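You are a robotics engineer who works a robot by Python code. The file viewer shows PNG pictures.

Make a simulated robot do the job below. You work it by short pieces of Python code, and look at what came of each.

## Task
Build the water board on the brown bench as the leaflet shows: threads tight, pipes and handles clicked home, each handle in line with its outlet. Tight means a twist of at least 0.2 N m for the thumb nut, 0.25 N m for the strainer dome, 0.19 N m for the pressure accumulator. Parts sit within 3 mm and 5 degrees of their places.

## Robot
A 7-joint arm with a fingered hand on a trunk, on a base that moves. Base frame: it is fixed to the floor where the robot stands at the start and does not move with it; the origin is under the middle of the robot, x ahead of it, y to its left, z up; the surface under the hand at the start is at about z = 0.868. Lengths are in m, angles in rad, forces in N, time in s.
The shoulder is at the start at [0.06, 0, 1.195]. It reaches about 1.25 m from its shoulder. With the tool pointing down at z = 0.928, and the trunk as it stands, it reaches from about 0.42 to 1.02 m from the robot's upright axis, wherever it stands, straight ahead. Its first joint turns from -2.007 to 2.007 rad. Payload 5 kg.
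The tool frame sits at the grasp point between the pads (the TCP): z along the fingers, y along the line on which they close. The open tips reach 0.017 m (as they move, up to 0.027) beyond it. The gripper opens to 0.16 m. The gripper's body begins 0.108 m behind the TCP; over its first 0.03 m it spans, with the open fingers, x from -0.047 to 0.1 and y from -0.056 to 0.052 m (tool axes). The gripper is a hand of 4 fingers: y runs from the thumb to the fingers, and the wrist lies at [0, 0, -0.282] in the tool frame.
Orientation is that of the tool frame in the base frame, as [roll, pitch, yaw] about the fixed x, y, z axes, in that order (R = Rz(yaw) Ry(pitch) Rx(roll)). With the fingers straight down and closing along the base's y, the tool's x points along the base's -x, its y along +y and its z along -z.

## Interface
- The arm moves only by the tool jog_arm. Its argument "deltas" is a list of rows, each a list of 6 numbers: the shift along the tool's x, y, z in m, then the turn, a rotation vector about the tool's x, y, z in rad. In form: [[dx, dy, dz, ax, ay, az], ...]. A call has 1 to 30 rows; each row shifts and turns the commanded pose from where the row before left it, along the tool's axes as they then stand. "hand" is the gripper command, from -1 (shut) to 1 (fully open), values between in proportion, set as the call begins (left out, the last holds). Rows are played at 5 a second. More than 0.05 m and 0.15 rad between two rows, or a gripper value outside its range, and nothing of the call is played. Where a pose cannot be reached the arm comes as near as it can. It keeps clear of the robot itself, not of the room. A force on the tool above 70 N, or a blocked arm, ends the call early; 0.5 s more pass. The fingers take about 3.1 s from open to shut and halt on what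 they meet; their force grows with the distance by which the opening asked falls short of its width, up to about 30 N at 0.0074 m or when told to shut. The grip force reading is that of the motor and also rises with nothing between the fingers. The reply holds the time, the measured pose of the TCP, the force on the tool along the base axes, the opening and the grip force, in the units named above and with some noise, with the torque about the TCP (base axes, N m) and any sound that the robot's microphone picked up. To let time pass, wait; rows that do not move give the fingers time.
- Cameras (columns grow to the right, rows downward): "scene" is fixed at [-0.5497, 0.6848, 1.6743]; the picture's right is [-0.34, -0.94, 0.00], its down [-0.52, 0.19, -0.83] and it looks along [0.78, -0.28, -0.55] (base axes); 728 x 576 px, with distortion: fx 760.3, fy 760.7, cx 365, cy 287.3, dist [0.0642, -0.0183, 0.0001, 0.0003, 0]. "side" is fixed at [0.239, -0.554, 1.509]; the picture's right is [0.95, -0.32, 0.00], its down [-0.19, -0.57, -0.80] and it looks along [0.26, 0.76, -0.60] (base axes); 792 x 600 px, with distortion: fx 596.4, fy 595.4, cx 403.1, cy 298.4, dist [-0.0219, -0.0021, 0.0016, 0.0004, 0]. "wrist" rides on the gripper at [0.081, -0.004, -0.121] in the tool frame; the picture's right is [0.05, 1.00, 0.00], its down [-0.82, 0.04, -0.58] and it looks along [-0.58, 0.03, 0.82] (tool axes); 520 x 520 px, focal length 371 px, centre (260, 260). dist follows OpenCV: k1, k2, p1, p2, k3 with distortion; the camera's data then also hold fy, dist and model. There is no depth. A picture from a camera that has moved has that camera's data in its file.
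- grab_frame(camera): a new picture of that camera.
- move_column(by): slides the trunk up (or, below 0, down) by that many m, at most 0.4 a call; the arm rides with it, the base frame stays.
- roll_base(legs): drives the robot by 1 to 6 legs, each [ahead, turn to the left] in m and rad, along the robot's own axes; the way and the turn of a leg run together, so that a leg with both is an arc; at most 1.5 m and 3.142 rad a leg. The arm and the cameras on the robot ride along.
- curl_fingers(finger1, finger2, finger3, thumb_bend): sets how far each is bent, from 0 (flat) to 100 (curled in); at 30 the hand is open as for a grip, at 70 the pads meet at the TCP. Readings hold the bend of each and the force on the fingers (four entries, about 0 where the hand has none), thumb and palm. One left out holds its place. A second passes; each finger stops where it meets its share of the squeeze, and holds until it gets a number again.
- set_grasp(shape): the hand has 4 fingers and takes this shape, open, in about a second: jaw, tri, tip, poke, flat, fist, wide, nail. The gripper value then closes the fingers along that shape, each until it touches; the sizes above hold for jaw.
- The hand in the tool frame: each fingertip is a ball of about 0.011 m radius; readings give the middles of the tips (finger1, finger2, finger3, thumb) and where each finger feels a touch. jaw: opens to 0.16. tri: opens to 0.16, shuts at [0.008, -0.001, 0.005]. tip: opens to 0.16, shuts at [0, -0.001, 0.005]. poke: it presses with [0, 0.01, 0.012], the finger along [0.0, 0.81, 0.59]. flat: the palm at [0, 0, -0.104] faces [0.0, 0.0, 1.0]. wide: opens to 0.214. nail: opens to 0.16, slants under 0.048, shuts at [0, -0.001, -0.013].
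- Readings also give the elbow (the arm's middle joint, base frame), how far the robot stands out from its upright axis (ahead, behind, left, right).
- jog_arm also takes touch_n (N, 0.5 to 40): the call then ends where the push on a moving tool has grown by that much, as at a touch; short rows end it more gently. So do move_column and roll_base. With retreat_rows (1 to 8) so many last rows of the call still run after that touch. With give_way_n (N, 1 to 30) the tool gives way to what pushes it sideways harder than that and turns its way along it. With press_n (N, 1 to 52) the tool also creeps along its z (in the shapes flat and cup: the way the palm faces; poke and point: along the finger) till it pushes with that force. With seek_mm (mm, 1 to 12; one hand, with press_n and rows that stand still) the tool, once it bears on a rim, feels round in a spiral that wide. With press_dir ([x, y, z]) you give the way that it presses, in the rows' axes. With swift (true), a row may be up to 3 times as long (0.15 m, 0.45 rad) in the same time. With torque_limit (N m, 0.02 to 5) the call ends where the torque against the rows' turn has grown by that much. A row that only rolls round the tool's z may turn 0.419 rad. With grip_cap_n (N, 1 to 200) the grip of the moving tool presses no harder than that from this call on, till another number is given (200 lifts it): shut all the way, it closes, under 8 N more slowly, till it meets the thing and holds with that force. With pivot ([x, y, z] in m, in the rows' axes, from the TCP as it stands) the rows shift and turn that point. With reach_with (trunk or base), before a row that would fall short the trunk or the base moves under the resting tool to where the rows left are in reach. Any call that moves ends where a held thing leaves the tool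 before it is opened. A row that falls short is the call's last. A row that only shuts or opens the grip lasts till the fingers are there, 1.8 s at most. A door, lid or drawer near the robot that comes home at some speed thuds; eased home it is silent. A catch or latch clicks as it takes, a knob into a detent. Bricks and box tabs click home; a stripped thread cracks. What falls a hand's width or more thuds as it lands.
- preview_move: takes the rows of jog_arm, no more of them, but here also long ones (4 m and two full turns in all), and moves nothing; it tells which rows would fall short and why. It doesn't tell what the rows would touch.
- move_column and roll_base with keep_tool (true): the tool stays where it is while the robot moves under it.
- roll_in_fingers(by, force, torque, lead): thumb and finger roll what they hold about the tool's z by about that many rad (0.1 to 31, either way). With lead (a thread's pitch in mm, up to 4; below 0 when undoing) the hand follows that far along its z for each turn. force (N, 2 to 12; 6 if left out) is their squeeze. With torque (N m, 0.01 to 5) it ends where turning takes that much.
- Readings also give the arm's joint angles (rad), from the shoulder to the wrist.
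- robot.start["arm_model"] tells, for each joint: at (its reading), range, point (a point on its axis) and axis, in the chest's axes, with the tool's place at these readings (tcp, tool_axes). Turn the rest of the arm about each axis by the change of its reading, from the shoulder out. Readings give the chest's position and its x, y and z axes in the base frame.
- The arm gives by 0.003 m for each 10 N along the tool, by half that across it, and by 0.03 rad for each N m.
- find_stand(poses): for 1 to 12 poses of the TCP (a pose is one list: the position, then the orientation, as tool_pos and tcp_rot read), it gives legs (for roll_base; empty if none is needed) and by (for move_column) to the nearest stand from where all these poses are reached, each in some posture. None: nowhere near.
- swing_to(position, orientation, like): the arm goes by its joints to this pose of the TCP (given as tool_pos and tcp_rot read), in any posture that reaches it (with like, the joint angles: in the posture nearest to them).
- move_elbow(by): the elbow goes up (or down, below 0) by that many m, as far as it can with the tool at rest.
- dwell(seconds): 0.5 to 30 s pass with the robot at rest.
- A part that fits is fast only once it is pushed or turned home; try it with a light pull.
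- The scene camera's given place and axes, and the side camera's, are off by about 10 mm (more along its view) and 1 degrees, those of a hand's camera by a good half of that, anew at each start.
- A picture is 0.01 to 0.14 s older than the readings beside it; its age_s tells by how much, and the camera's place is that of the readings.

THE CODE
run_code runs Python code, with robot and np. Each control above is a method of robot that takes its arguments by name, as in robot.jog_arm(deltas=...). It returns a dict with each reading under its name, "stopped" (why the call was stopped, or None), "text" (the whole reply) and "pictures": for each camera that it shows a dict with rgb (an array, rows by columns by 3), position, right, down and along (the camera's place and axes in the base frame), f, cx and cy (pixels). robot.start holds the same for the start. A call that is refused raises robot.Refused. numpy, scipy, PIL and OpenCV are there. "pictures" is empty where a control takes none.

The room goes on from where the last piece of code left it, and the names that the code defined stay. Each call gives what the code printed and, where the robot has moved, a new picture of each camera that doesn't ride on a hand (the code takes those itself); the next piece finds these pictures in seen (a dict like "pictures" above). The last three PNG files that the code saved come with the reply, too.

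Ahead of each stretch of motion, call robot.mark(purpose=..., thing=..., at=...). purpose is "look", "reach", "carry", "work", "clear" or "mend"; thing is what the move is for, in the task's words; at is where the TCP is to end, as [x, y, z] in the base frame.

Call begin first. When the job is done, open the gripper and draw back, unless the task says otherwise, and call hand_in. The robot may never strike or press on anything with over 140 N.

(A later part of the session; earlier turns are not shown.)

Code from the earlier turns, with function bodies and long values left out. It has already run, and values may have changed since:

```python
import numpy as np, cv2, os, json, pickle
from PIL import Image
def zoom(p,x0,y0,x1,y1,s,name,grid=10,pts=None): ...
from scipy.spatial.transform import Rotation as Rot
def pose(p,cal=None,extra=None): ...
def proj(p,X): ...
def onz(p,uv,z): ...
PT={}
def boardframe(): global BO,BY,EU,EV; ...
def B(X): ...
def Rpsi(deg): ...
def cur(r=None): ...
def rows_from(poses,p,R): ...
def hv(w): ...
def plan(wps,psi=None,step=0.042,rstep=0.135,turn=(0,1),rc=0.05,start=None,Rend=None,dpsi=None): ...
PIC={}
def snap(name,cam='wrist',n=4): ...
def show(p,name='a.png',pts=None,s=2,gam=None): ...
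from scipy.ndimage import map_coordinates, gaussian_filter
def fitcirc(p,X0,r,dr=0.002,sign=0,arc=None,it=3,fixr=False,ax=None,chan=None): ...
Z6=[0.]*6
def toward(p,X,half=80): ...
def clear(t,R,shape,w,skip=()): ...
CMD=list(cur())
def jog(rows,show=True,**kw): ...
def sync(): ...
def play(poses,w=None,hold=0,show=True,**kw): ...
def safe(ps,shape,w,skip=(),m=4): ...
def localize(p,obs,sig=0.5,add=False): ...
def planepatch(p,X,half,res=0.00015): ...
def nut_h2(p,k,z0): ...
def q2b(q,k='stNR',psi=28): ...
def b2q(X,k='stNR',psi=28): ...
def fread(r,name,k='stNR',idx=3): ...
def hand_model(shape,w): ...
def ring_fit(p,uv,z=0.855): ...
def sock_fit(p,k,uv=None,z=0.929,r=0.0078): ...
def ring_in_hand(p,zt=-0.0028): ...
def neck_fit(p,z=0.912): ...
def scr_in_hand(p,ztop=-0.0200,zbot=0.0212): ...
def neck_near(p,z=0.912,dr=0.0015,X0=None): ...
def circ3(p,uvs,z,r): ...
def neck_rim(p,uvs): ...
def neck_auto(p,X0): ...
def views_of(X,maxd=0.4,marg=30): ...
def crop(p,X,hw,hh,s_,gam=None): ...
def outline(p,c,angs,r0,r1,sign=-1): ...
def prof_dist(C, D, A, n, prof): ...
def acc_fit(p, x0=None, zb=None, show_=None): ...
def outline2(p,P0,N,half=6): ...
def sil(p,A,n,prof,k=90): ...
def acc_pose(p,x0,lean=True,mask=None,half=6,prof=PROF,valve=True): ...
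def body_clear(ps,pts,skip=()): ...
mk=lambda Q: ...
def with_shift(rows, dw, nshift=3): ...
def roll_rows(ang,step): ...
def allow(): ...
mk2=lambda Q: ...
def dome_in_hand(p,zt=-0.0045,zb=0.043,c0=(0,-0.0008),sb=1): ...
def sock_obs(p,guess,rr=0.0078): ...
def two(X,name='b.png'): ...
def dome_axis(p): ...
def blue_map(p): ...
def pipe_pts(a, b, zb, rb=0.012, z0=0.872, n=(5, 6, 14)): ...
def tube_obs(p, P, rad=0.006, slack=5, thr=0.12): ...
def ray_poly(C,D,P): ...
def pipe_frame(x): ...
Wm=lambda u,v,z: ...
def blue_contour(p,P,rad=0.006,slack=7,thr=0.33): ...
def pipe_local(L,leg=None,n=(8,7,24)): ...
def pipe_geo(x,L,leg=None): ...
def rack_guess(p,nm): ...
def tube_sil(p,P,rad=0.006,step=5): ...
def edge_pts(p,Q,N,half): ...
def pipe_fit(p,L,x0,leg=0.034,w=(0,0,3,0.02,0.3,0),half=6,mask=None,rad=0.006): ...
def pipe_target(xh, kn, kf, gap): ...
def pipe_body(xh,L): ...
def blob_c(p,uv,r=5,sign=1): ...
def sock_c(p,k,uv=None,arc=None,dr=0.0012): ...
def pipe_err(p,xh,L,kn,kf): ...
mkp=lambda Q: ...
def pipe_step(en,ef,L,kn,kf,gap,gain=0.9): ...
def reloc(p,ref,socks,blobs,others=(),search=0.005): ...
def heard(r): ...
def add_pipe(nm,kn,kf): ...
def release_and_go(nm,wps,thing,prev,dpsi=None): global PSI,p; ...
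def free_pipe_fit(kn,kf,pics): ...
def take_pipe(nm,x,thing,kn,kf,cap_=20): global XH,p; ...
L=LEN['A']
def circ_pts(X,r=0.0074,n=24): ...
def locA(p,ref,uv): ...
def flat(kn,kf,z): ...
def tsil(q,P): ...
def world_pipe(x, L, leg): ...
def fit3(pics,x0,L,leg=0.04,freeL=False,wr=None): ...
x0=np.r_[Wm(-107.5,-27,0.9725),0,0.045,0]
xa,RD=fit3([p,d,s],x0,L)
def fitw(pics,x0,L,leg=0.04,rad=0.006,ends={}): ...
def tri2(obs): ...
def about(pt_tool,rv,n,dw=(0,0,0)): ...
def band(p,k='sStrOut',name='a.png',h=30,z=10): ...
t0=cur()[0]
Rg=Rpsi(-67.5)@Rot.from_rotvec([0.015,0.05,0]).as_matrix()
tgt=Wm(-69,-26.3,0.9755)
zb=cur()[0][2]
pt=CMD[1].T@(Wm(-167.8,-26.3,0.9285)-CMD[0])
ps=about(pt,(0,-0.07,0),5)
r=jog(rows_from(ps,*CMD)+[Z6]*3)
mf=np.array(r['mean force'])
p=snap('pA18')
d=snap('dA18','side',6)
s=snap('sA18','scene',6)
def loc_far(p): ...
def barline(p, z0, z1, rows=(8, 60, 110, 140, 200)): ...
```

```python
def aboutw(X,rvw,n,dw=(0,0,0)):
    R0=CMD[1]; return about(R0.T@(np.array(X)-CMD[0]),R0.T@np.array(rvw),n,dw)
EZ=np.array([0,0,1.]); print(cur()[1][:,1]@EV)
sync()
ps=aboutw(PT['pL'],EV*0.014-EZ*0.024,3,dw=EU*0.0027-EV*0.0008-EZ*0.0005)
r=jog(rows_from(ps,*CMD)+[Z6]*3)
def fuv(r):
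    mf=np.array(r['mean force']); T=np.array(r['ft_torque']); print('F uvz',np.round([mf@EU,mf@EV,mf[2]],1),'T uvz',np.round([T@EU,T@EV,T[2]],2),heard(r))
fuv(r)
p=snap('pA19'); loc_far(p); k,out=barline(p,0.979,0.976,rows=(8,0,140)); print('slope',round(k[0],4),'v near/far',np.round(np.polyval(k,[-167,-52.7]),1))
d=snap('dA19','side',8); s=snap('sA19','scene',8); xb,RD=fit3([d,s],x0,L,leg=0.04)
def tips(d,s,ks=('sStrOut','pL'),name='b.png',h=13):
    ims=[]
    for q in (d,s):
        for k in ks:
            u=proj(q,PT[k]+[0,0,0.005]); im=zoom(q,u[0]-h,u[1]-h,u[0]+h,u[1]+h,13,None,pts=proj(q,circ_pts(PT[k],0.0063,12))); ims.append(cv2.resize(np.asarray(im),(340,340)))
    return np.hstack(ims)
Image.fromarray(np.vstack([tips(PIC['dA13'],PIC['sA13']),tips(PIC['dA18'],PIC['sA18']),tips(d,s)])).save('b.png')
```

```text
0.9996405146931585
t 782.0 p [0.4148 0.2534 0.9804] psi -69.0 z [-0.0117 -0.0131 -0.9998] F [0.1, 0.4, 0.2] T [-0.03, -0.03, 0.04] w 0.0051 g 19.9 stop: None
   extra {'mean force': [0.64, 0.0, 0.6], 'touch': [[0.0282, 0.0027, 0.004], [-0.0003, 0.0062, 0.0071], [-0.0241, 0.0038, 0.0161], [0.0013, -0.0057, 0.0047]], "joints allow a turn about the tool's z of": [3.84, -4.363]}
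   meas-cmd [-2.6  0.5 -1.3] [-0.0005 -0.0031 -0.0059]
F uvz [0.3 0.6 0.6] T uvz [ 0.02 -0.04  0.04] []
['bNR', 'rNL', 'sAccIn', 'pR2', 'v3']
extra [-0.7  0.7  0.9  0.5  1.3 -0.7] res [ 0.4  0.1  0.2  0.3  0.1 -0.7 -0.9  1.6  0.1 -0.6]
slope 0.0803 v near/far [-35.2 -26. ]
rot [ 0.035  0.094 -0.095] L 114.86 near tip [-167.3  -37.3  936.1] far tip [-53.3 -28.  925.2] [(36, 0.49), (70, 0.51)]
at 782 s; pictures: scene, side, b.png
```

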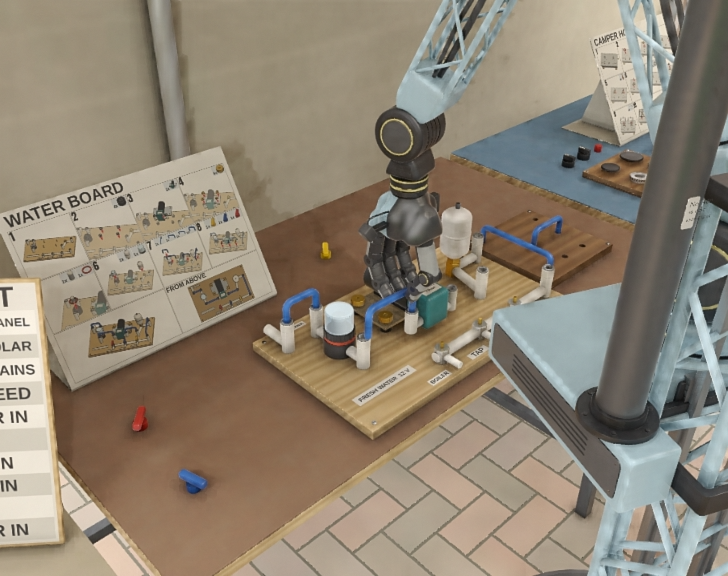

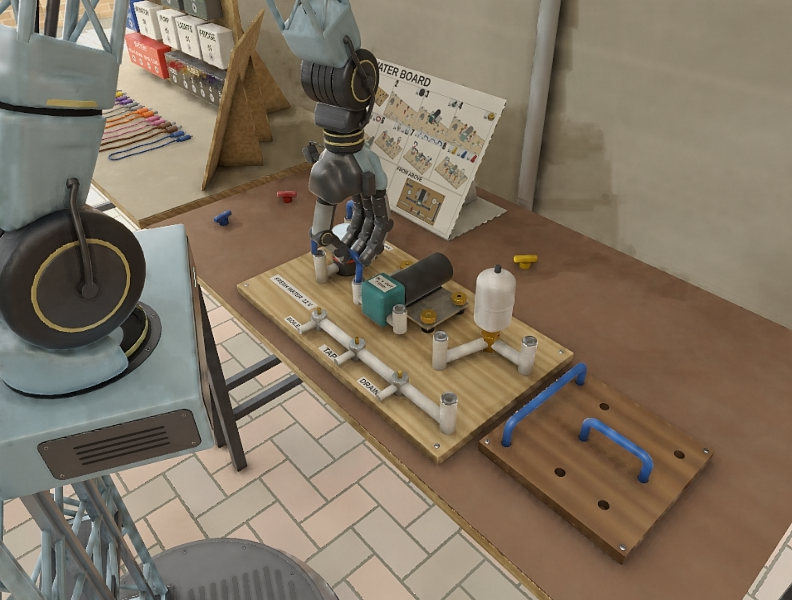

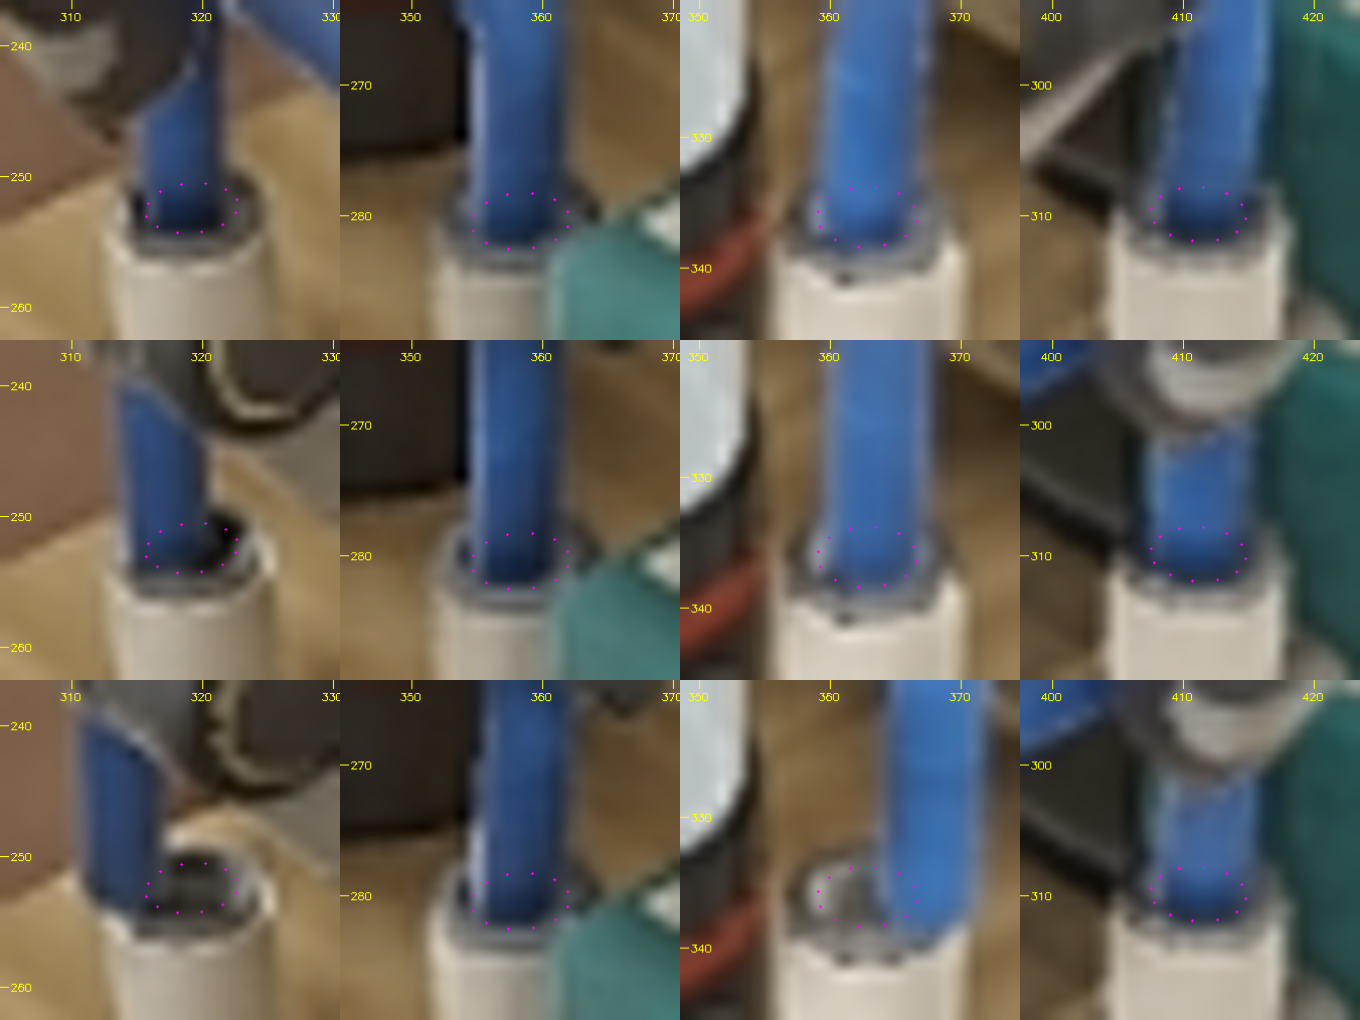

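```python
sync()
ps=aboutw(PT['pL'],-EV*0.030-EZ*0.095,4,dw=-EV*0.0008)
r=jog(rows_from(ps,*CMD)+[Z6]*3); fuv(r); print(r['fingertips'],r['finger forces'])
p=snap('pA20'); loc_far(p); k,out=barline(p,0.980,0.974,rows=(8,0,140)); print('slope',round(k[0],4),'v near/far',np.round(np.polyval(k,[-167,-52.7]),1))
d=snap('dA20','side',8); s=snap('sA20','scene',8); xb,RD=fit3([d,s],x0,L,leg=0.04)
Image.fromarray(np.vstack([tips(PIC['dA13'],PIC['sA13']),tips(d,s)])).save('b.png'); zoom(p,210,0,330,340,3,'a.png')
```

```text
t 783.5 p [0.416  0.2543 0.9796] psi -74.5 z [-0.0011 -0.0356 -0.9994] F [0.6, -0.3, 0.4] T [-0.01, -0.03, 0.0] w 0.0051 g 20.1 stop: None
   extra {'mean force': [0.85, -0.11, -0.05], 'touch': [[0.0294, 0.0035, 0.0035], [-0.0006, 0.0057, 0.0068], [-0.0244, 0.0047, 0.0157], [0.0007, -0.0053, 0.0049]], "joints allow a turn about the tool's z of": [3.665, -4.538]}
   meas-cmd [ 1.  -0.9 -0.3] [-0.0024  0.0039  0.0009]
F uvz [ 0.4  0.7 -0. ] T uvz [ 0.02 -0.02  0.  ] []
[[0.0294, 0.011, 0.0061], [0.0006, 0.0141, 0.0073], [-0.0294, 0.0065, 0.0054], [-0.0006, -0.0153, 0.003]] [5.3, 10.4, 5.9, 0.1, 17.1, 0.0]
['bNR', 'rNL', 'sAccIn', 'pR2', 'v3']
extra [-0.2 -0.   0.3  1.  -0.6  0.6] res [ 0.2  0.4  0.2 -0.  -0.4 -0.7  0.5  0.8 -0.7 -0.5]
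slope -0.0174 v near/far [-24.1 -26.1]
rot [0.021 0.061 0.009] L 114.86 near tip [-167.7  -26.1  932.6] far tip [-53.1 -28.6 925.6] [(28, 0.51), (68, 0.33)]
at 784 s; pictures: scene, side, b.png, a.png
```

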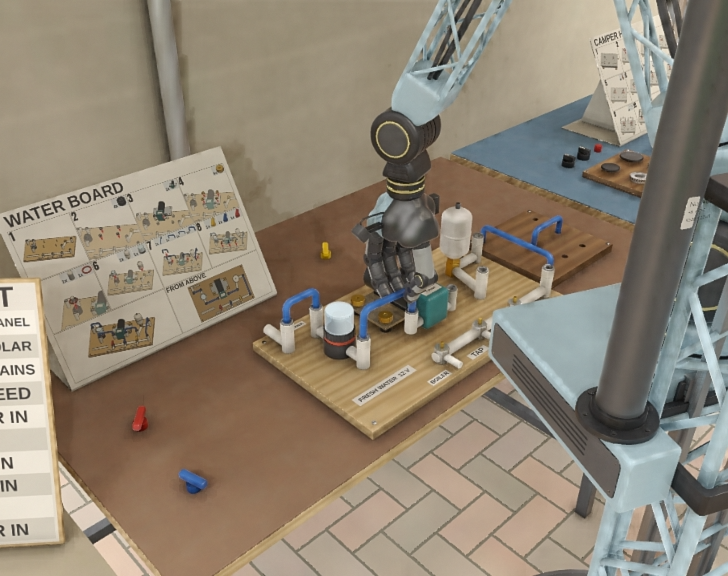

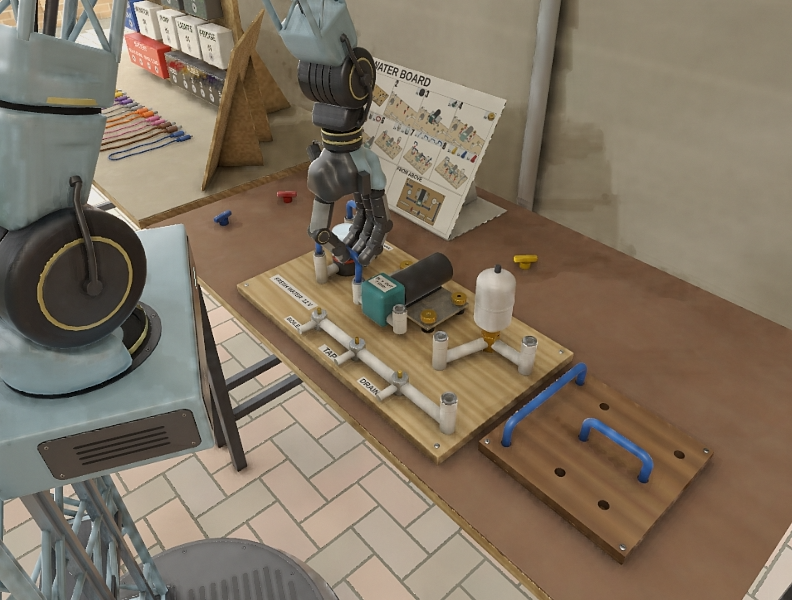

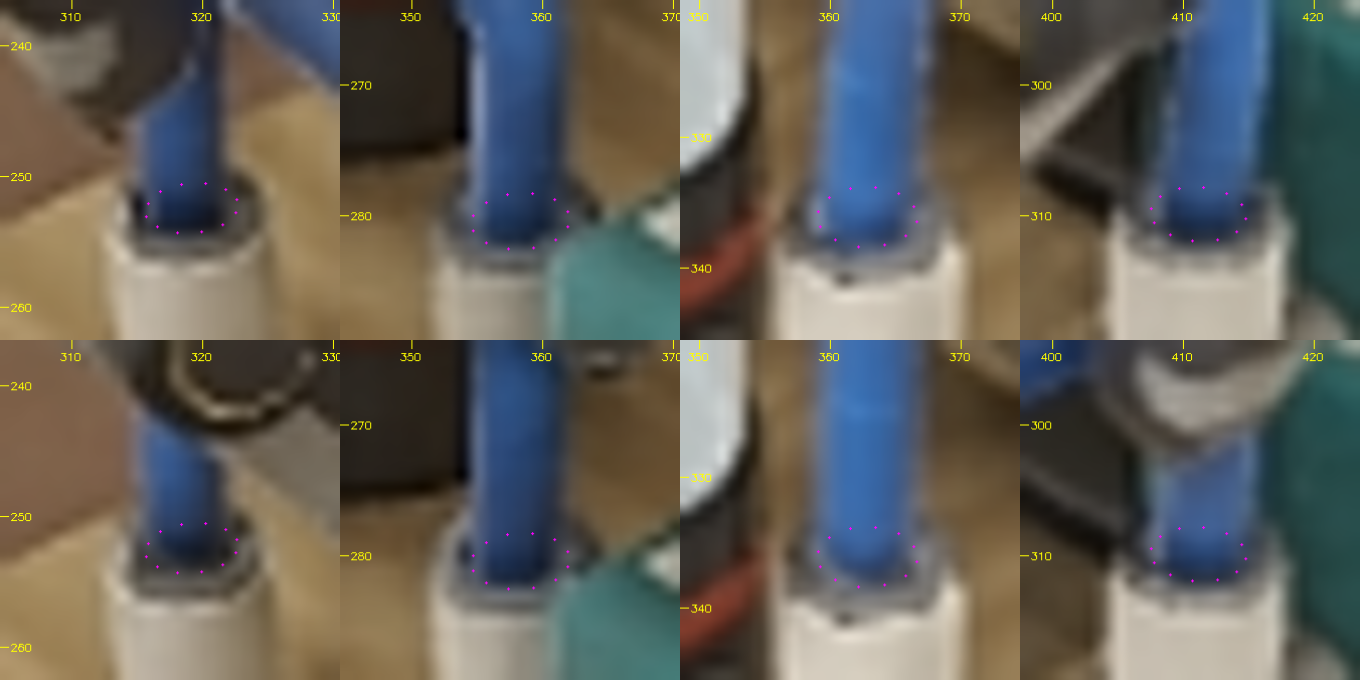

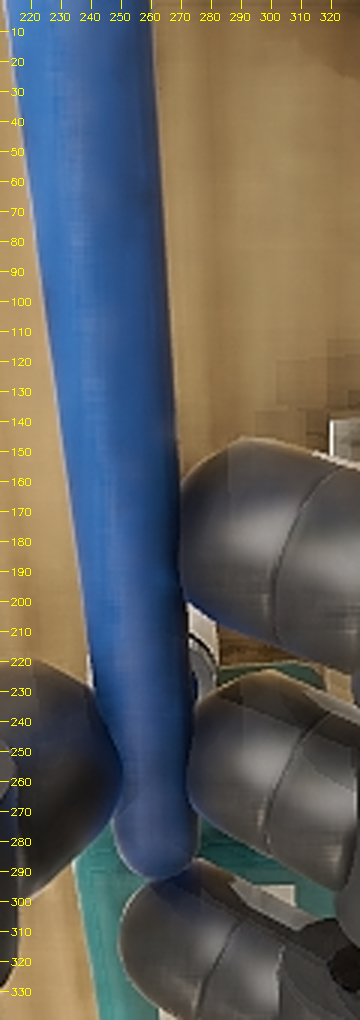

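```python
def legx(q,k,zs=(0.008,0.020)):
    # column of the leg's middle at heights zs over the socket, against the socket's axis; in mm across the view
    g=q['rgb'].astype(np.float32); Bm=(g[...,2]-g[...,0])/(g.sum(-1)+30); out=[]
    for z in np.linspace(zs[0],zs[1],7):
        u=proj(q,PT[k]+[0,0,z]); xs=np.arange(-7,7.01,0.1); v=map_coordinates(Bm,[np.full_like(xs,u[1]),u[0]+xs],order=1)
        lo=(v[:10].mean()+v[-10:].mean())/2; h=(v.max()+lo)/2; i=np.nonzero(v>h)[0]; out.append((z,(xs[i[0]]+xs[i[-1]])/2))
    return np.array(out)
def leg_off(d,s,k,zs=(0.007,0.016)):
    J=[];o=[]
    for q in (d,s):
        X=PT[k]+[0,0,0.01]; J.append([(proj(q,X+e*0.001)-proj(q,X))[0] for e in (EU,EV)]); o.append(legx(q,k,zs)[:,1].mean())
    return np.linalg.solve(np.array(J),np.array(o)),np.round(o,2)
for t_ in ['12','13','14','15','18','19','20']:
    print(t_,'near',*[np.round(v,2) for v in leg_off(PIC['dA'+t_],PIC['sA'+t_],'sStrOut')],'far',*[np.round(v,2) for v in leg_off(PIC['dA'+t_],PIC['sA'+t_],'pL')])
print('C',*[np.round(v,2) for v in leg_off(d,s,'sStrIn')])
```

```text
12 near [4.34 4.08] [3.28 0.21] far [ 5.71 -4.17] [0.19 4.03]
13 near [-0.1  -0.58] [-0.3  0.2] far [ 2.64 -2.19] [-0.04  1.97]
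14 near [ 0.18 -0.03] [0.04 0.09] far [ 2.92 -1.89] [0.21 1.96]
15 near [-0.13 -0.52] [-0.28  0.16] far [ 2.79 -1.84] [0.19 1.89]
18 near [-1.12 -2.8 ] [-1.64  0.68] far [ 0.78 -1.22] [-0.28  0.82]
19 near [  0.1 -10.7] [-4.85  4.53] far [ 3.89 -2.3 ] [0.38 2.51]
20 near [-0.64 -0.35] [-0.37 -0.14] far [ 3.85 -3.31] [-0.11  2.93]
C [0.52 2.25] [ 1.09 -0.61]
at 784 s; pictures: none, as the robot has not moved
```

```python
sync()
ps=aboutw(PT['pL'],np.zeros(3),2,dw=EU*0.0020-EV*0.0004)
t1,R1=ps[-1]; pt=R1.T@(PT['pL']+EU*0.002-t1); X=t1+R1@pt
for f in np.arange(1,6)/5:
    R=Rot.from_rotvec(-EV*0.052*f).as_matrix()@R1; ps.append((X-R@pt,R))
r=jog(rows_from(ps,*CMD)+[Z6]*3); fuv(r); print(r['fingertips'],r['finger forces'])
def lookA(n,zz=(0.977,0.974)):
    global p,d,s
    p=snap('pA%d'%n); loc_far(p); k,out=barline(p,*zz,rows=(8,0,140)); print('slope',round(k[0],4),'v near/far',np.round(np.polyval(k,[-167,-52.7]),1))
    d=snap('dA%d'%n,'side',8); s=snap('sA%d'%n,'scene',8); fit3([d,s],x0,L,leg=0.036); print('near',*[np.round(v,2) for v in leg_off(d,s,'sStrOut')])
    Image.fromarray(np.vstack([tips(PIC['dA20'],PIC['sA20']),tips(d,s)])).save('b.png')
    Image.fromarray(np.hstack([zoom(PIC['sA20'],350,275,425,345,9,None),zoom(s,350,275,425,345,9,None)])).save('c.png')
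lookA(21)
```

```text
t 785.7 p [0.4159 0.2563 0.9813] psi -74.5 z [ 0.0187 -0.0808 -0.9966] F [1.2, 0.7, 0.1] T [0.05, -0.02, 0.02] w 0.0051 g 20.1 stop: None
   extra {'mean force': [0.33, 0.83, 0.02], 'touch': [[0.0295, 0.0017, 0.0039], [-0.001, 0.0051, 0.0066], [-0.0233, 0.0032, 0.0158], [0.0015, -0.0068, 0.005]], "joints allow a turn about the tool's z of": [3.665, -4.538]}
   meas-cmd [0.5 1.6 2.7] [ 0.      0.0025 -0.0004]
F uvz [-0.6  0.6  0. ] T uvz [0.04 0.04 0.02] []
[[0.0299, 0.0103, 0.0061], [0.0006, 0.0141, 0.0073], [-0.0294, 0.0065, 0.0054], [-0.0006, -0.0153, 0.003]] [5.0, 11.4, 4.2, 0.0, 17.4, 0.0]
['bNR', 'rNL', 'sAccIn', 'v3']
extra [-0.5 -0.2  0.1  0.5 -0.4  0.4] res [ 0.5 -0.4 -0.2  0.3 -0.  -0.1 -0.3  0.1]
slope -0.0107 v near/far [-25.3 -26.5]
rot [0.015 0.042 0.002] L 114.86 near tip [-167.7  -26.8  930.6] far tip [-53.  -28.4 925.7] [(28, 0.52), (68, 0.24)]
near [-0.57 -0.97] [-0.63  0.16]
at 786 s; pictures: scene, side, b.png, c.png
```

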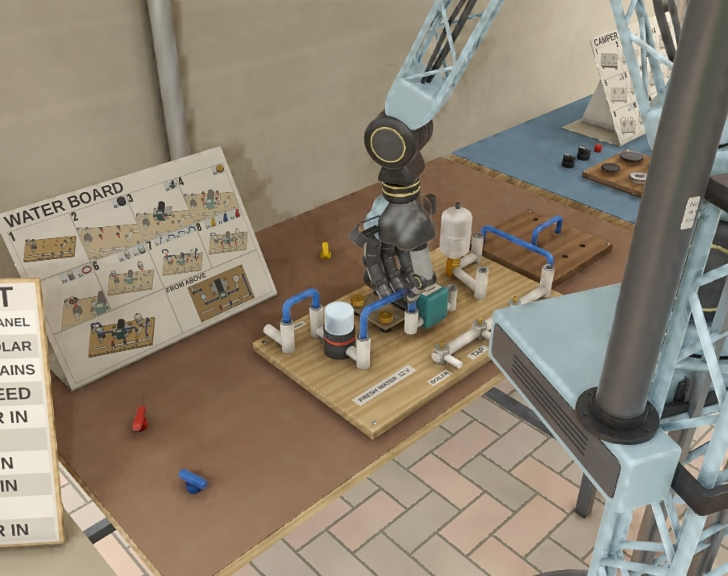

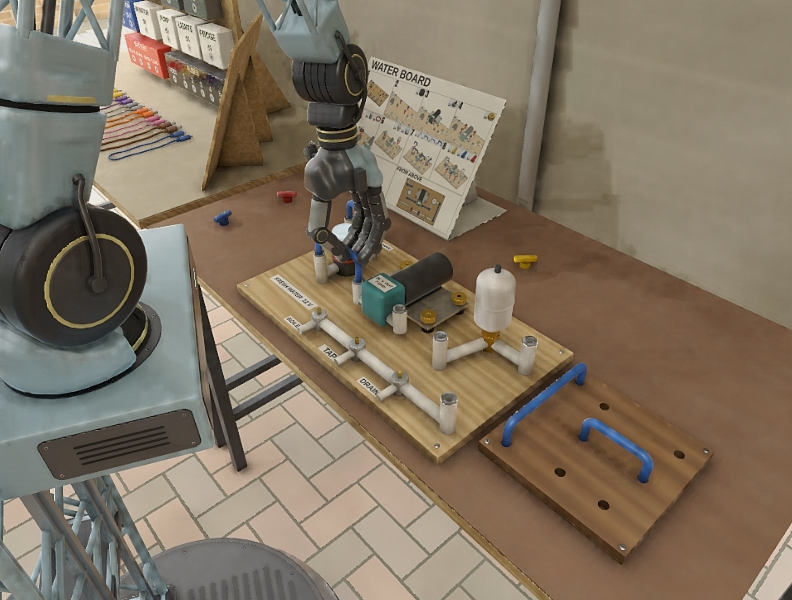

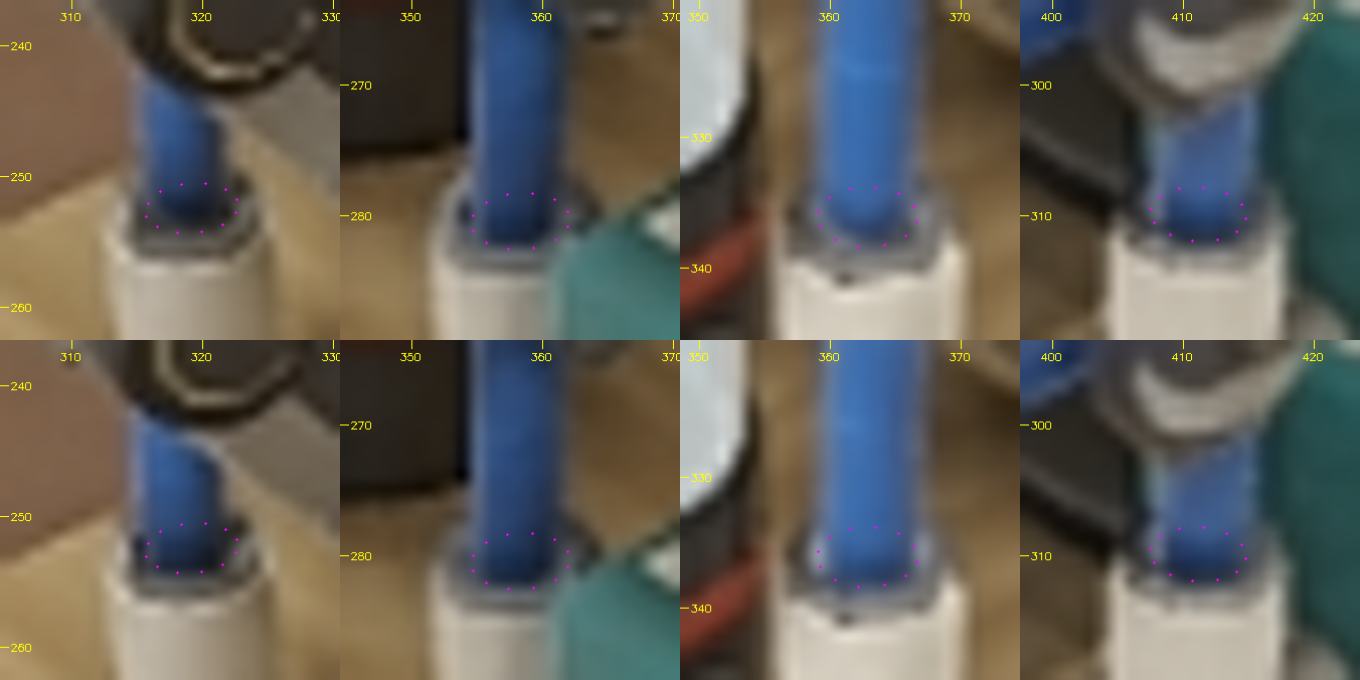

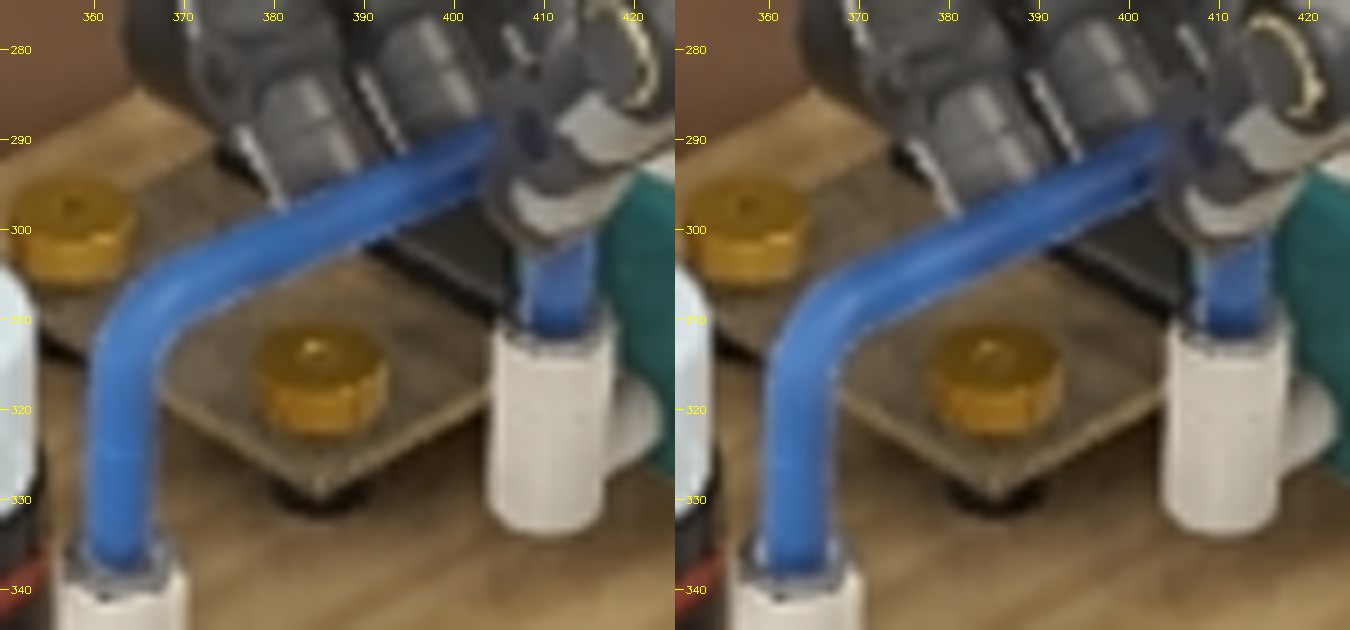

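```python
tgt=Wm(-131,-25.2,0.9825); Rend=[0.012,0.02,0]
robot.mark(purpose='mend',thing='blue pipe (strainer to pump)',at=[float(v) for v in tgt]); sync()
r=jog([Z6]*4,hand=hv(0.032)); sync()
ps=plan([tgt],-67.6,start=tuple(CMD),Rend=Rend,step=0.02,rstep=0.05)
safe(ps,'jaw',0.032,m=3); r=play(ps,hold=2)
p=snap('pA22'); d=snap('dA22','side',8); s=snap('sA22','scene',8); fit3([d,s],x0,L,leg=0.036)
def locN(p):
    q=dict(p); q.pop('extra',None); o={}
    for k,r_ in [('bNR',2.8),('rNL',2.8)]: o[k]=blob_c(q,proj(q,PT[k]),r_+1.5); o[k]=blob_c(q,o[k],r_)
    for k,h in {'sAccIn':0.012,'v3':0.007}.items():
        A=planepatch(PIC['pA4'],PT[k],h); Bq=planepatch(q,PT[k],h+0.005); cc=cv2.matchTemplate(Bq,A,cv2.TM_CCOEFF_NORMED); _,mx,_,loc=cv2.minMaxLoc(cc)
        if mx>0.55: o[k]=tuple(proj(q,PT[k]+np.r_[(np.array(loc)-(np.array(cc.shape[::-1])-1)/2)*0.00015,0]))
    a=toward(q,PT['sStrOut'],0)[0]; X=PT['sStrOut']
    X,r_,res,E=fitcirc(q,X,0.0105,dr=0.0022,sign=0,it=3,fixr=True,arc=(a-95,a+95)); X,r_,res,E=fitcirc(q,X,0.0074,dr=0.0006,sign=0,it=2,fixr=True,arc=(a-75,a+75))
    o['sStrOut']=tuple(proj(q,X)); localize(p,o); return o
o=locN(p); u=o['sStrOut']
Image.fromarray(np.hstack([zoom(p,205,70,335,400,3,None)[:960],zoom(p,u[0]-32,u[1]-36,u[0]+32,u[1]+28,15,None,pts=proj(p,circ_pts(PT['sStrOut'])))[:960]])).save('a.png')
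Image.fromarray(np.hstack([zoom(PIC['sA21'],350,275,425,345,9,None),zoom(s,350,275,425,345,9,None)])).save('c.png')
```

```text
t 787.7 p [0.4157 0.2562 0.9813] psi -74.4 z [ 0.0206 -0.0834 -0.9963] F [-0.3, 0.5, -0.1] T [0.0, 0.02, 0.02] w 0.031 g 0.1 stop: None
   extra {'mean force': [0.13, 0.06, 0.2], "joints allow a turn about the tool's z of": [3.665, -4.538]}
   meas-cmd [-0.2 -0.1  0. ] [-0.0011 -0.003  -0.001 ]
clearance (15.2, 'dome')
t 789.4 p [0.3939 0.3103 0.9821] psi -67.7 z [-0.0218  0.0094 -0.9997] F [0.4, 0.3, 0.0] T [0.0, 0.04, -0.03] w 0.031 g 0.0 stop: None
   extra {'mean force': [-0.47, -0.21, 0.09], "joints allow a turn about the tool's z of": [3.665, -4.538]}
   meas-cmd [ 0.5 -0.1 -0.4] [ 0.0046 -0.003   0.0017]
   err mm [ 0.5 -0.1 -0.4] rows 6
rot [ 0.012  0.076 -0.007] L 114.86 near tip [-168.9  -27.1  931.4] far tip [-54.4 -27.7 922.7] [(76, 0.56), (46, 0.23)]
extra [-0.2 -0.5  0.4  1.   1.1 -1. ] res [ 0.1  0.1  0.2  0.1 -0.1 -0.3 -0.1  0. ]
at 789 s; pictures: scene, side, a.png, c.png
```

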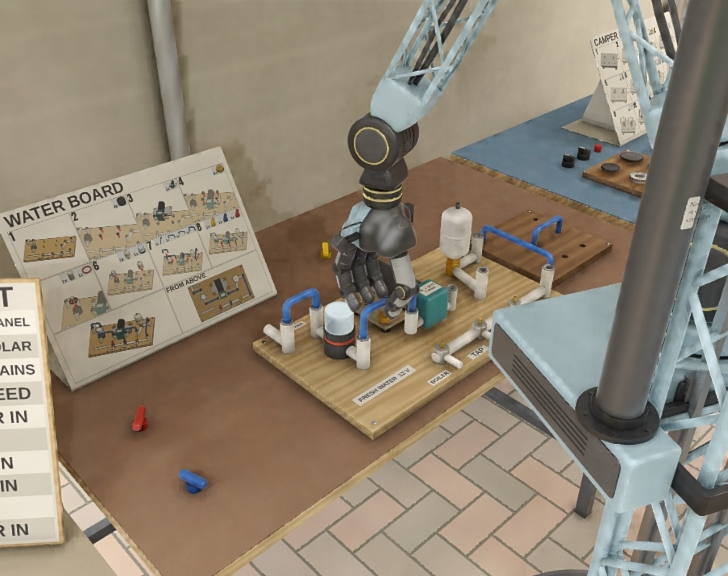

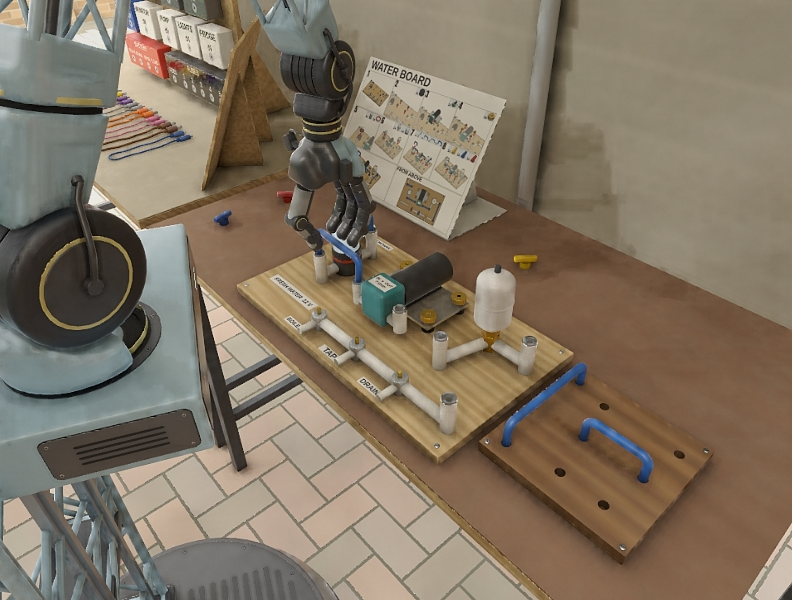

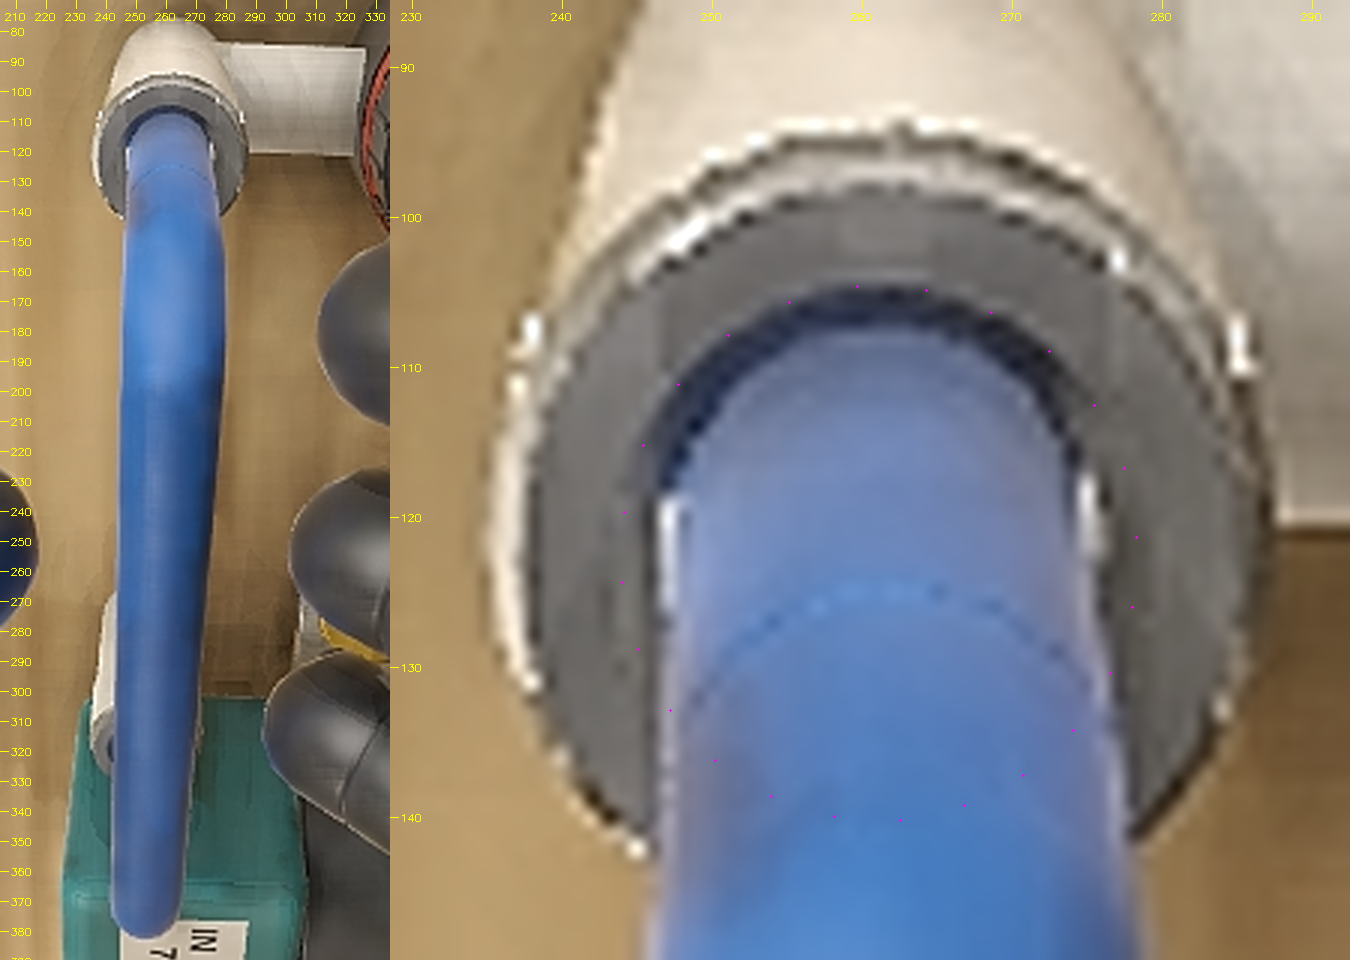

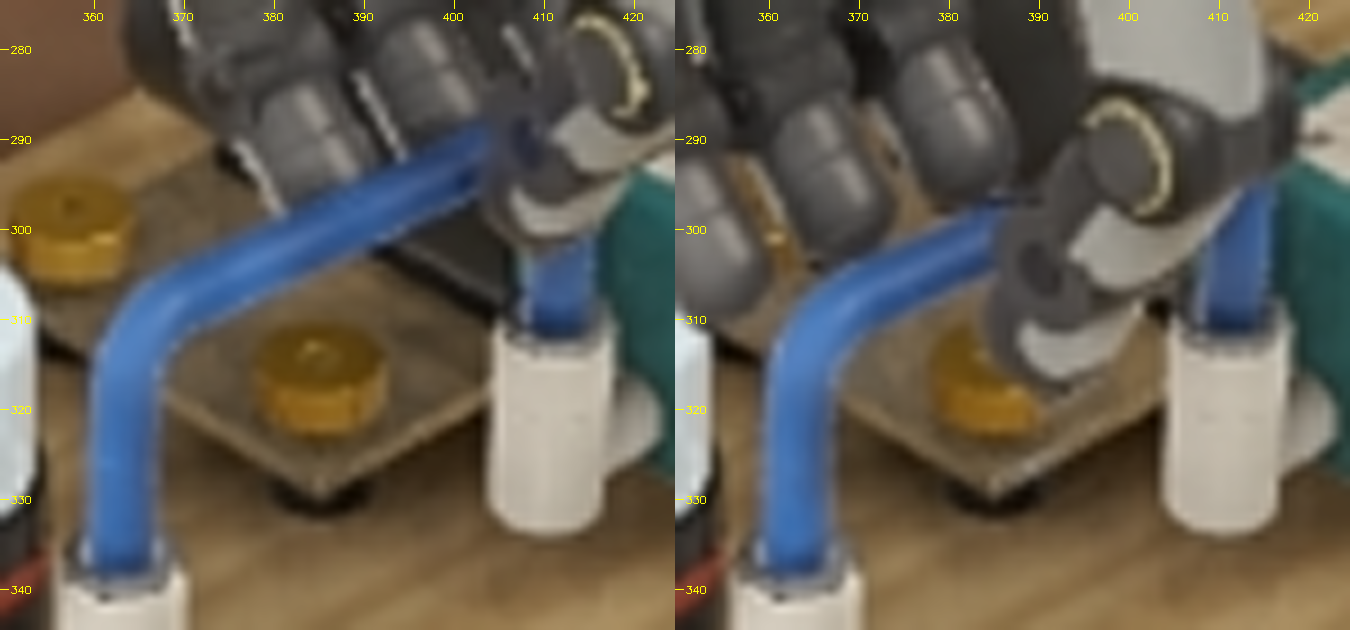

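```python
def prof(q,k,dirv,rr=np.arange(4.5,9.01,0.1)):
    g=q['rgb'].astype(np.float32); out=[]
    for a in np.radians(np.linspace(-14,14,9)):
        e=Rot.from_rotvec([0,0,a]).apply(dirv); uv=proj(q,PT[k]+rr[:,None]*e/1000)
        out.append(np.stack([map_coordinates(g[...,c],[uv[:,1],uv[:,0]],order=1) for c in range(3)],-1))
    return rr,np.mean(out,0)
def edges(q,k='sStrOut',dirv=None):
    dirv=-EU if dirv is None else dirv
    rr,V=prof(q,k,dirv); L_=V.mean(1); g=np.gradient(gaussian_filter(L_,1.0)); Bl=V[:,2]; gb=np.gradient(gaussian_filter(Bl,1.0))
    m=(rr>6.6)&(rr<8.4); top=rr[m][g[m].argmax()]; m=(rr>4.8)&(rr<top); pe=rr[m][gb[m].argmin()]
    C=pose(q)[0]; tn=((C-PT[k])@dirv-0.007)/(C[2]-PT[k][2]); return round(top,2),round(pe,2),'band',round(top-pe,2),'tan',round(tn,3)
for nm_ in ['pA5','pA6','pA7','pA8','pA9','pA10','pA11','pA12','pA13','pA22']: print(nm_,edges(PIC[nm_]))
for nm_ in ['pc7','pc8','pc9','pc10','pc11']: print(nm_,edges(PIC[nm_],'sTank'))
for nm_ in ['pA4','pA5']:
    rr,V=prof(PIC[nm_],'sStrOut',Rot.from_rotvec([0,0,0.6]).apply(-EU) if nm_=='pA4' else -EU); print(nm_,[(round(a,1),int(b)) for a,b in zip(rr[::2],V.mean(1)[::2])])
q=PIC['n2D']; u=proj(q,PT['pL']); ims=[]
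for r_,dz in [(0.0063,0.0011),(0.0061,0.0015)]:
    ims.append(zoom(q,u[0]-36,u[1]-36,u[0]+36,u[1]+36,9,None,pts=np.vstack([proj(q,circ_pts(PT['pL'],0.0074,36)),proj(q,circ_pts(PT['pL']-[0,0,dz],r_,36))])))
Image.fromarray(np.hstack(ims)).save('a.png')
```

```text
pA5 (np.float64(7.4), np.float64(5.4), 'band', np.float64(2.0), 'tan', np.float64(0.073))
pA6 (np.float64(7.4), np.float64(6.4), 'band', np.float64(1.0), 'tan', np.float64(0.075))
pA7 (np.float64(7.5), np.float64(6.3), 'band', np.float64(1.2), 'tan', np.float64(0.066))
pA8 (np.float64(8.3), np.float64(7.3), 'band', np.float64(1.0), 'tan', np.float64(0.073))
pA9 (np.float64(8.3), np.float64(7.3), 'band', np.float64(1.0), 'tan', np.float64(0.071))
pA10 (np.float64(7.9), np.float64(6.8), 'band', np.float64(1.1), 'tan', np.float64(0.066))
pA11 (np.float64(7.5), np.float64(6.3), 'band', np.float64(1.2), 'tan', np.float64(0.061))
pA12 (np.float64(8.4), np.float64(7.5), 'band', np.float64(0.9), 'tan', np.float64(0.061))
pA13 (np.float64(8.3), np.float64(7.5), 'band', np.float64(0.8), 'tan', np.float64(0.288))
pA22 (np.float64(7.4), np.float64(6.3), 'band', np.float64(1.1), 'tan', np.float64(0.198))
pc7 (np.float64(7.3), np.float64(6.8), 'band', np.float64(0.5), 'tan', np.float64(0.211))
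pc8 (np.float64(7.8), np.float64(4.9), 'band', np.float64(2.9), 'tan', np.float64(0.241))
pc9 (np.float64(8.4), np.float64(5.4), 'band', np.float64(3.0), 'tan', np.float64(0.265))
pc10 (np.float64(6.7), np.float64(5.2), 'band', np.float64(1.5), 'tan', np.float64(0.254))
pc11 (np.float64(7.5), np.float64(6.4), 'band', np.float64(1.1), 'tan', np.float64(0.259))
pA4 [(np.float64(4.5), 77), (np.float64(4.7), 77), (np.float64(4.9), 77), (np.float64(5.1), 77), (np.float64(5.3), 77), (np.float64(5.5), 76), (np.float64(5.7), 75), (np.float64(5.9), 74), (np.float64(6.1), 82), (np.float64(6.3), 91), (np.float64(6.5), 93), (np.float64(6.7), 94), (np.float64(6.9), 94), (np.float64(7.1), 93), (np.float64(7.3), 98), (np.float64(7.5), 117), (np.float64(7.7), 131), (np.float64(7.9), 133), (np.float64(8.1), 132), (np.float64(8.3), 134), (np.float64(8.5), 135), (np.float64(8.7), 136), (np.float64(8.9), 137)]
pA5 [(np.float64(4.5), 162), (np.float64(4.7), 159), (np.float64(4.9), 157), (np.float64(5.1), 149), (np.float64(5.3), 123), (np.float64(5.5), 77), (np.float64(5.7), 39), (np.float64(5.9), 42), (np.float64(6.1), 51), (np.float64(6.3), 65), (np.float64(6.5), 71), (np.float64(6.7), 69), (np.float64(6.9), 66), (np.float64(7.1), 63), (np.float64(7.3), 77), (np.float64(7.5), 99), (np.float64(7.7), 112), (np.float64(7.9), 113), (np.float64(8.1), 112), (np.float64(8.3), 113), (np.float64(8.5), 115), (np.float64(8.7), 117), (np.float64(8.9), 117)]
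at 789 s; pictures: a.png
```

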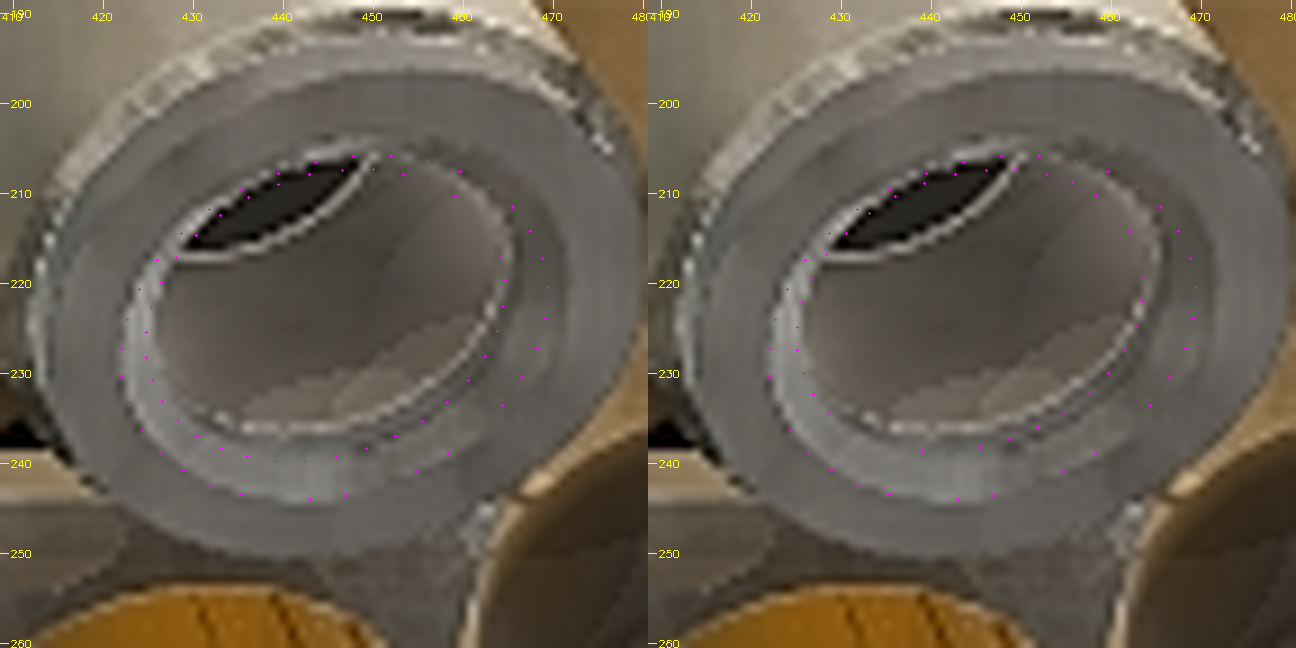

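```python
r=jog([Z6]*6,hand=-1,grip_cap_n=26); print(r['fingertips'],r['finger forces']); fuv(r)
p=snap('pA23'); o=locN(p); print(edges(p))
sync(); zb=cur()[0][2]
ps=aboutw(Wm(-167.4,-26.2,0.9277),-EV*0.030,3,dw=-EZ*0.002+EU*0.0012)
t1,R1=ps[-1]
for i in range(1,6): ps.append((t1-EZ*0.002*i+EU*0.0001*i,Rot.from_rotvec(-EV*0.005*i).as_matrix()@R1))
r=jog(rows_from(ps,*CMD),touch_n=15); print('went',round((zb-cur()[0][2])*1000,1),heard(r)); print(r['fingertips'],r['finger forces'])
p=snap('pA24'); o=locN(p); print(edges(p)); u=o['sStrOut']
d=snap('dA24','side',8); s=snap('sA24','scene',8); fit3([d,s],x0,L,leg=0.032)
Image.fromarray(np.hstack([zoom(PIC['pA23'],205,70,335,400,3,None)[:960],zoom(p,205,70,335,400,3,None)[:960],zoom(p,u[0]-32,u[1]-36,u[0]+32,u[1]+28,10,None,pts=proj(p,circ_pts(PT['sStrOut'])))[:640].repeat(1,0) if False else cv2.resize(np.asarray(zoom(p,u[0]-32,u[1]-36,u[0]+32,u[1]+28,10,None)),(960,960))])).save('a.png')
Image.fromarray(np.hstack([zoom(PIC['sA22'],350,275,425,345,9,None),zoom(s,350,275,425,345,9,None)])).save('c.png')
```

```text
t 792.0 p [0.394  0.3103 0.982 ] psi -67.6 z [-0.0211  0.0129 -0.9997] F [-0.3, 0.3, -0.4] T [0.02, -0.06, 0.05] w 0.0069 g 25.9 stop: None
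   extra {'mean force': [0.13, 0.03, 0.23], 'touch': [[0.0302, 0.0057, 0.0077], [-0.0002, 0.0063, 0.0061], [-0.0303, 0.0071, 0.0071], [0.0001, -0.0061, 0.0047]], "joints allow a turn about the tool's z of": [3.665, -4.538]}
   meas-cmd [ 0.5 -0.1 -0.4] [0.0014 0.0008 0.0002]
[[0.0302, 0.0139, 0.0061], [0.0, 0.0139, 0.0061], [-0.03, 0.0148, 0.006], [-0.0006, -0.015, 0.0041]] [8.1, 8.4, 8.2, 0.1, 24.4, 0.0]
F uvz [0.  0.1 0.2] T uvz [ 0.06 -0.01  0.05] []
extra [-0.6 -0.6  0.6  1.3  1.5 -2. ] res [ 0.5  0.1 -0.1 -0.   0.1 -0.2 -0.2 -0. ]
(np.float64(7.4), np.float64(6.3), 'band', np.float64(1.1), 'tan', np.float64(0.197))
t 794.0 p [0.3944 0.3113 0.9809] psi -67.7 z [-0.0029 -0.0261 -0.9997] F [-0.5, 2.9, 2.7] T [0.17, 0.02, -0.01] w 0.0077 g 26.3 stop: stopped in row 8: the force on the tool changed by as much as was asked; the commanded pose now lies on the row's line, as far along as the tool got
   extra {'touch': [[0.0304, 0.0061, 0.0068], [0.0001, 0.0066, 0.0058], [-0.0295, 0.0066, 0.0069], [-0.0007, -0.0051, 0.0038]], "joints allow a turn about the tool's z of": [3.491, -4.538], 'stopped in row 8': "the force on the tool changed by as much as was asked; the commanded pose now lies on the row's line, as far along as the tool got"}
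   meas-cmd [0.4 1.1 9.8] [-0.0011  0.012   0.0008]
went 1.1 ["stopped in row 8: the force on the tool changed by as much as was asked; the commanded pose now lies on the row's line, as far along as the tool got"]
[[0.0302, 0.0139, 0.0061], [0.0001, 0.0149, 0.0066], [-0.03, 0.0148, 0.006], [0.0006, -0.0138, 0.0032]] [9.6, 9.5, 7.8, 0.0, 26.4, 0.1]
extra [-0.1  0.5  1.7  1.1  2.2 -1.2] res [ 0.5  0.1  0.3  0.  -0.4 -0.5 -0.1  0.2]
(np.float64(7.4), np.float64(6.4), 'band', np.float64(1.0), 'tan', np.float64(0.233))
rot [ 0.077 -0.014  0.082] L 114.86 near tip [-160.8  -22.1  924.7] far tip [-46.4 -32.9 926.6] [(70, 0.53), (40, 0.33)]
at 794 s; pictures: scene, side, a.png, c.png
```

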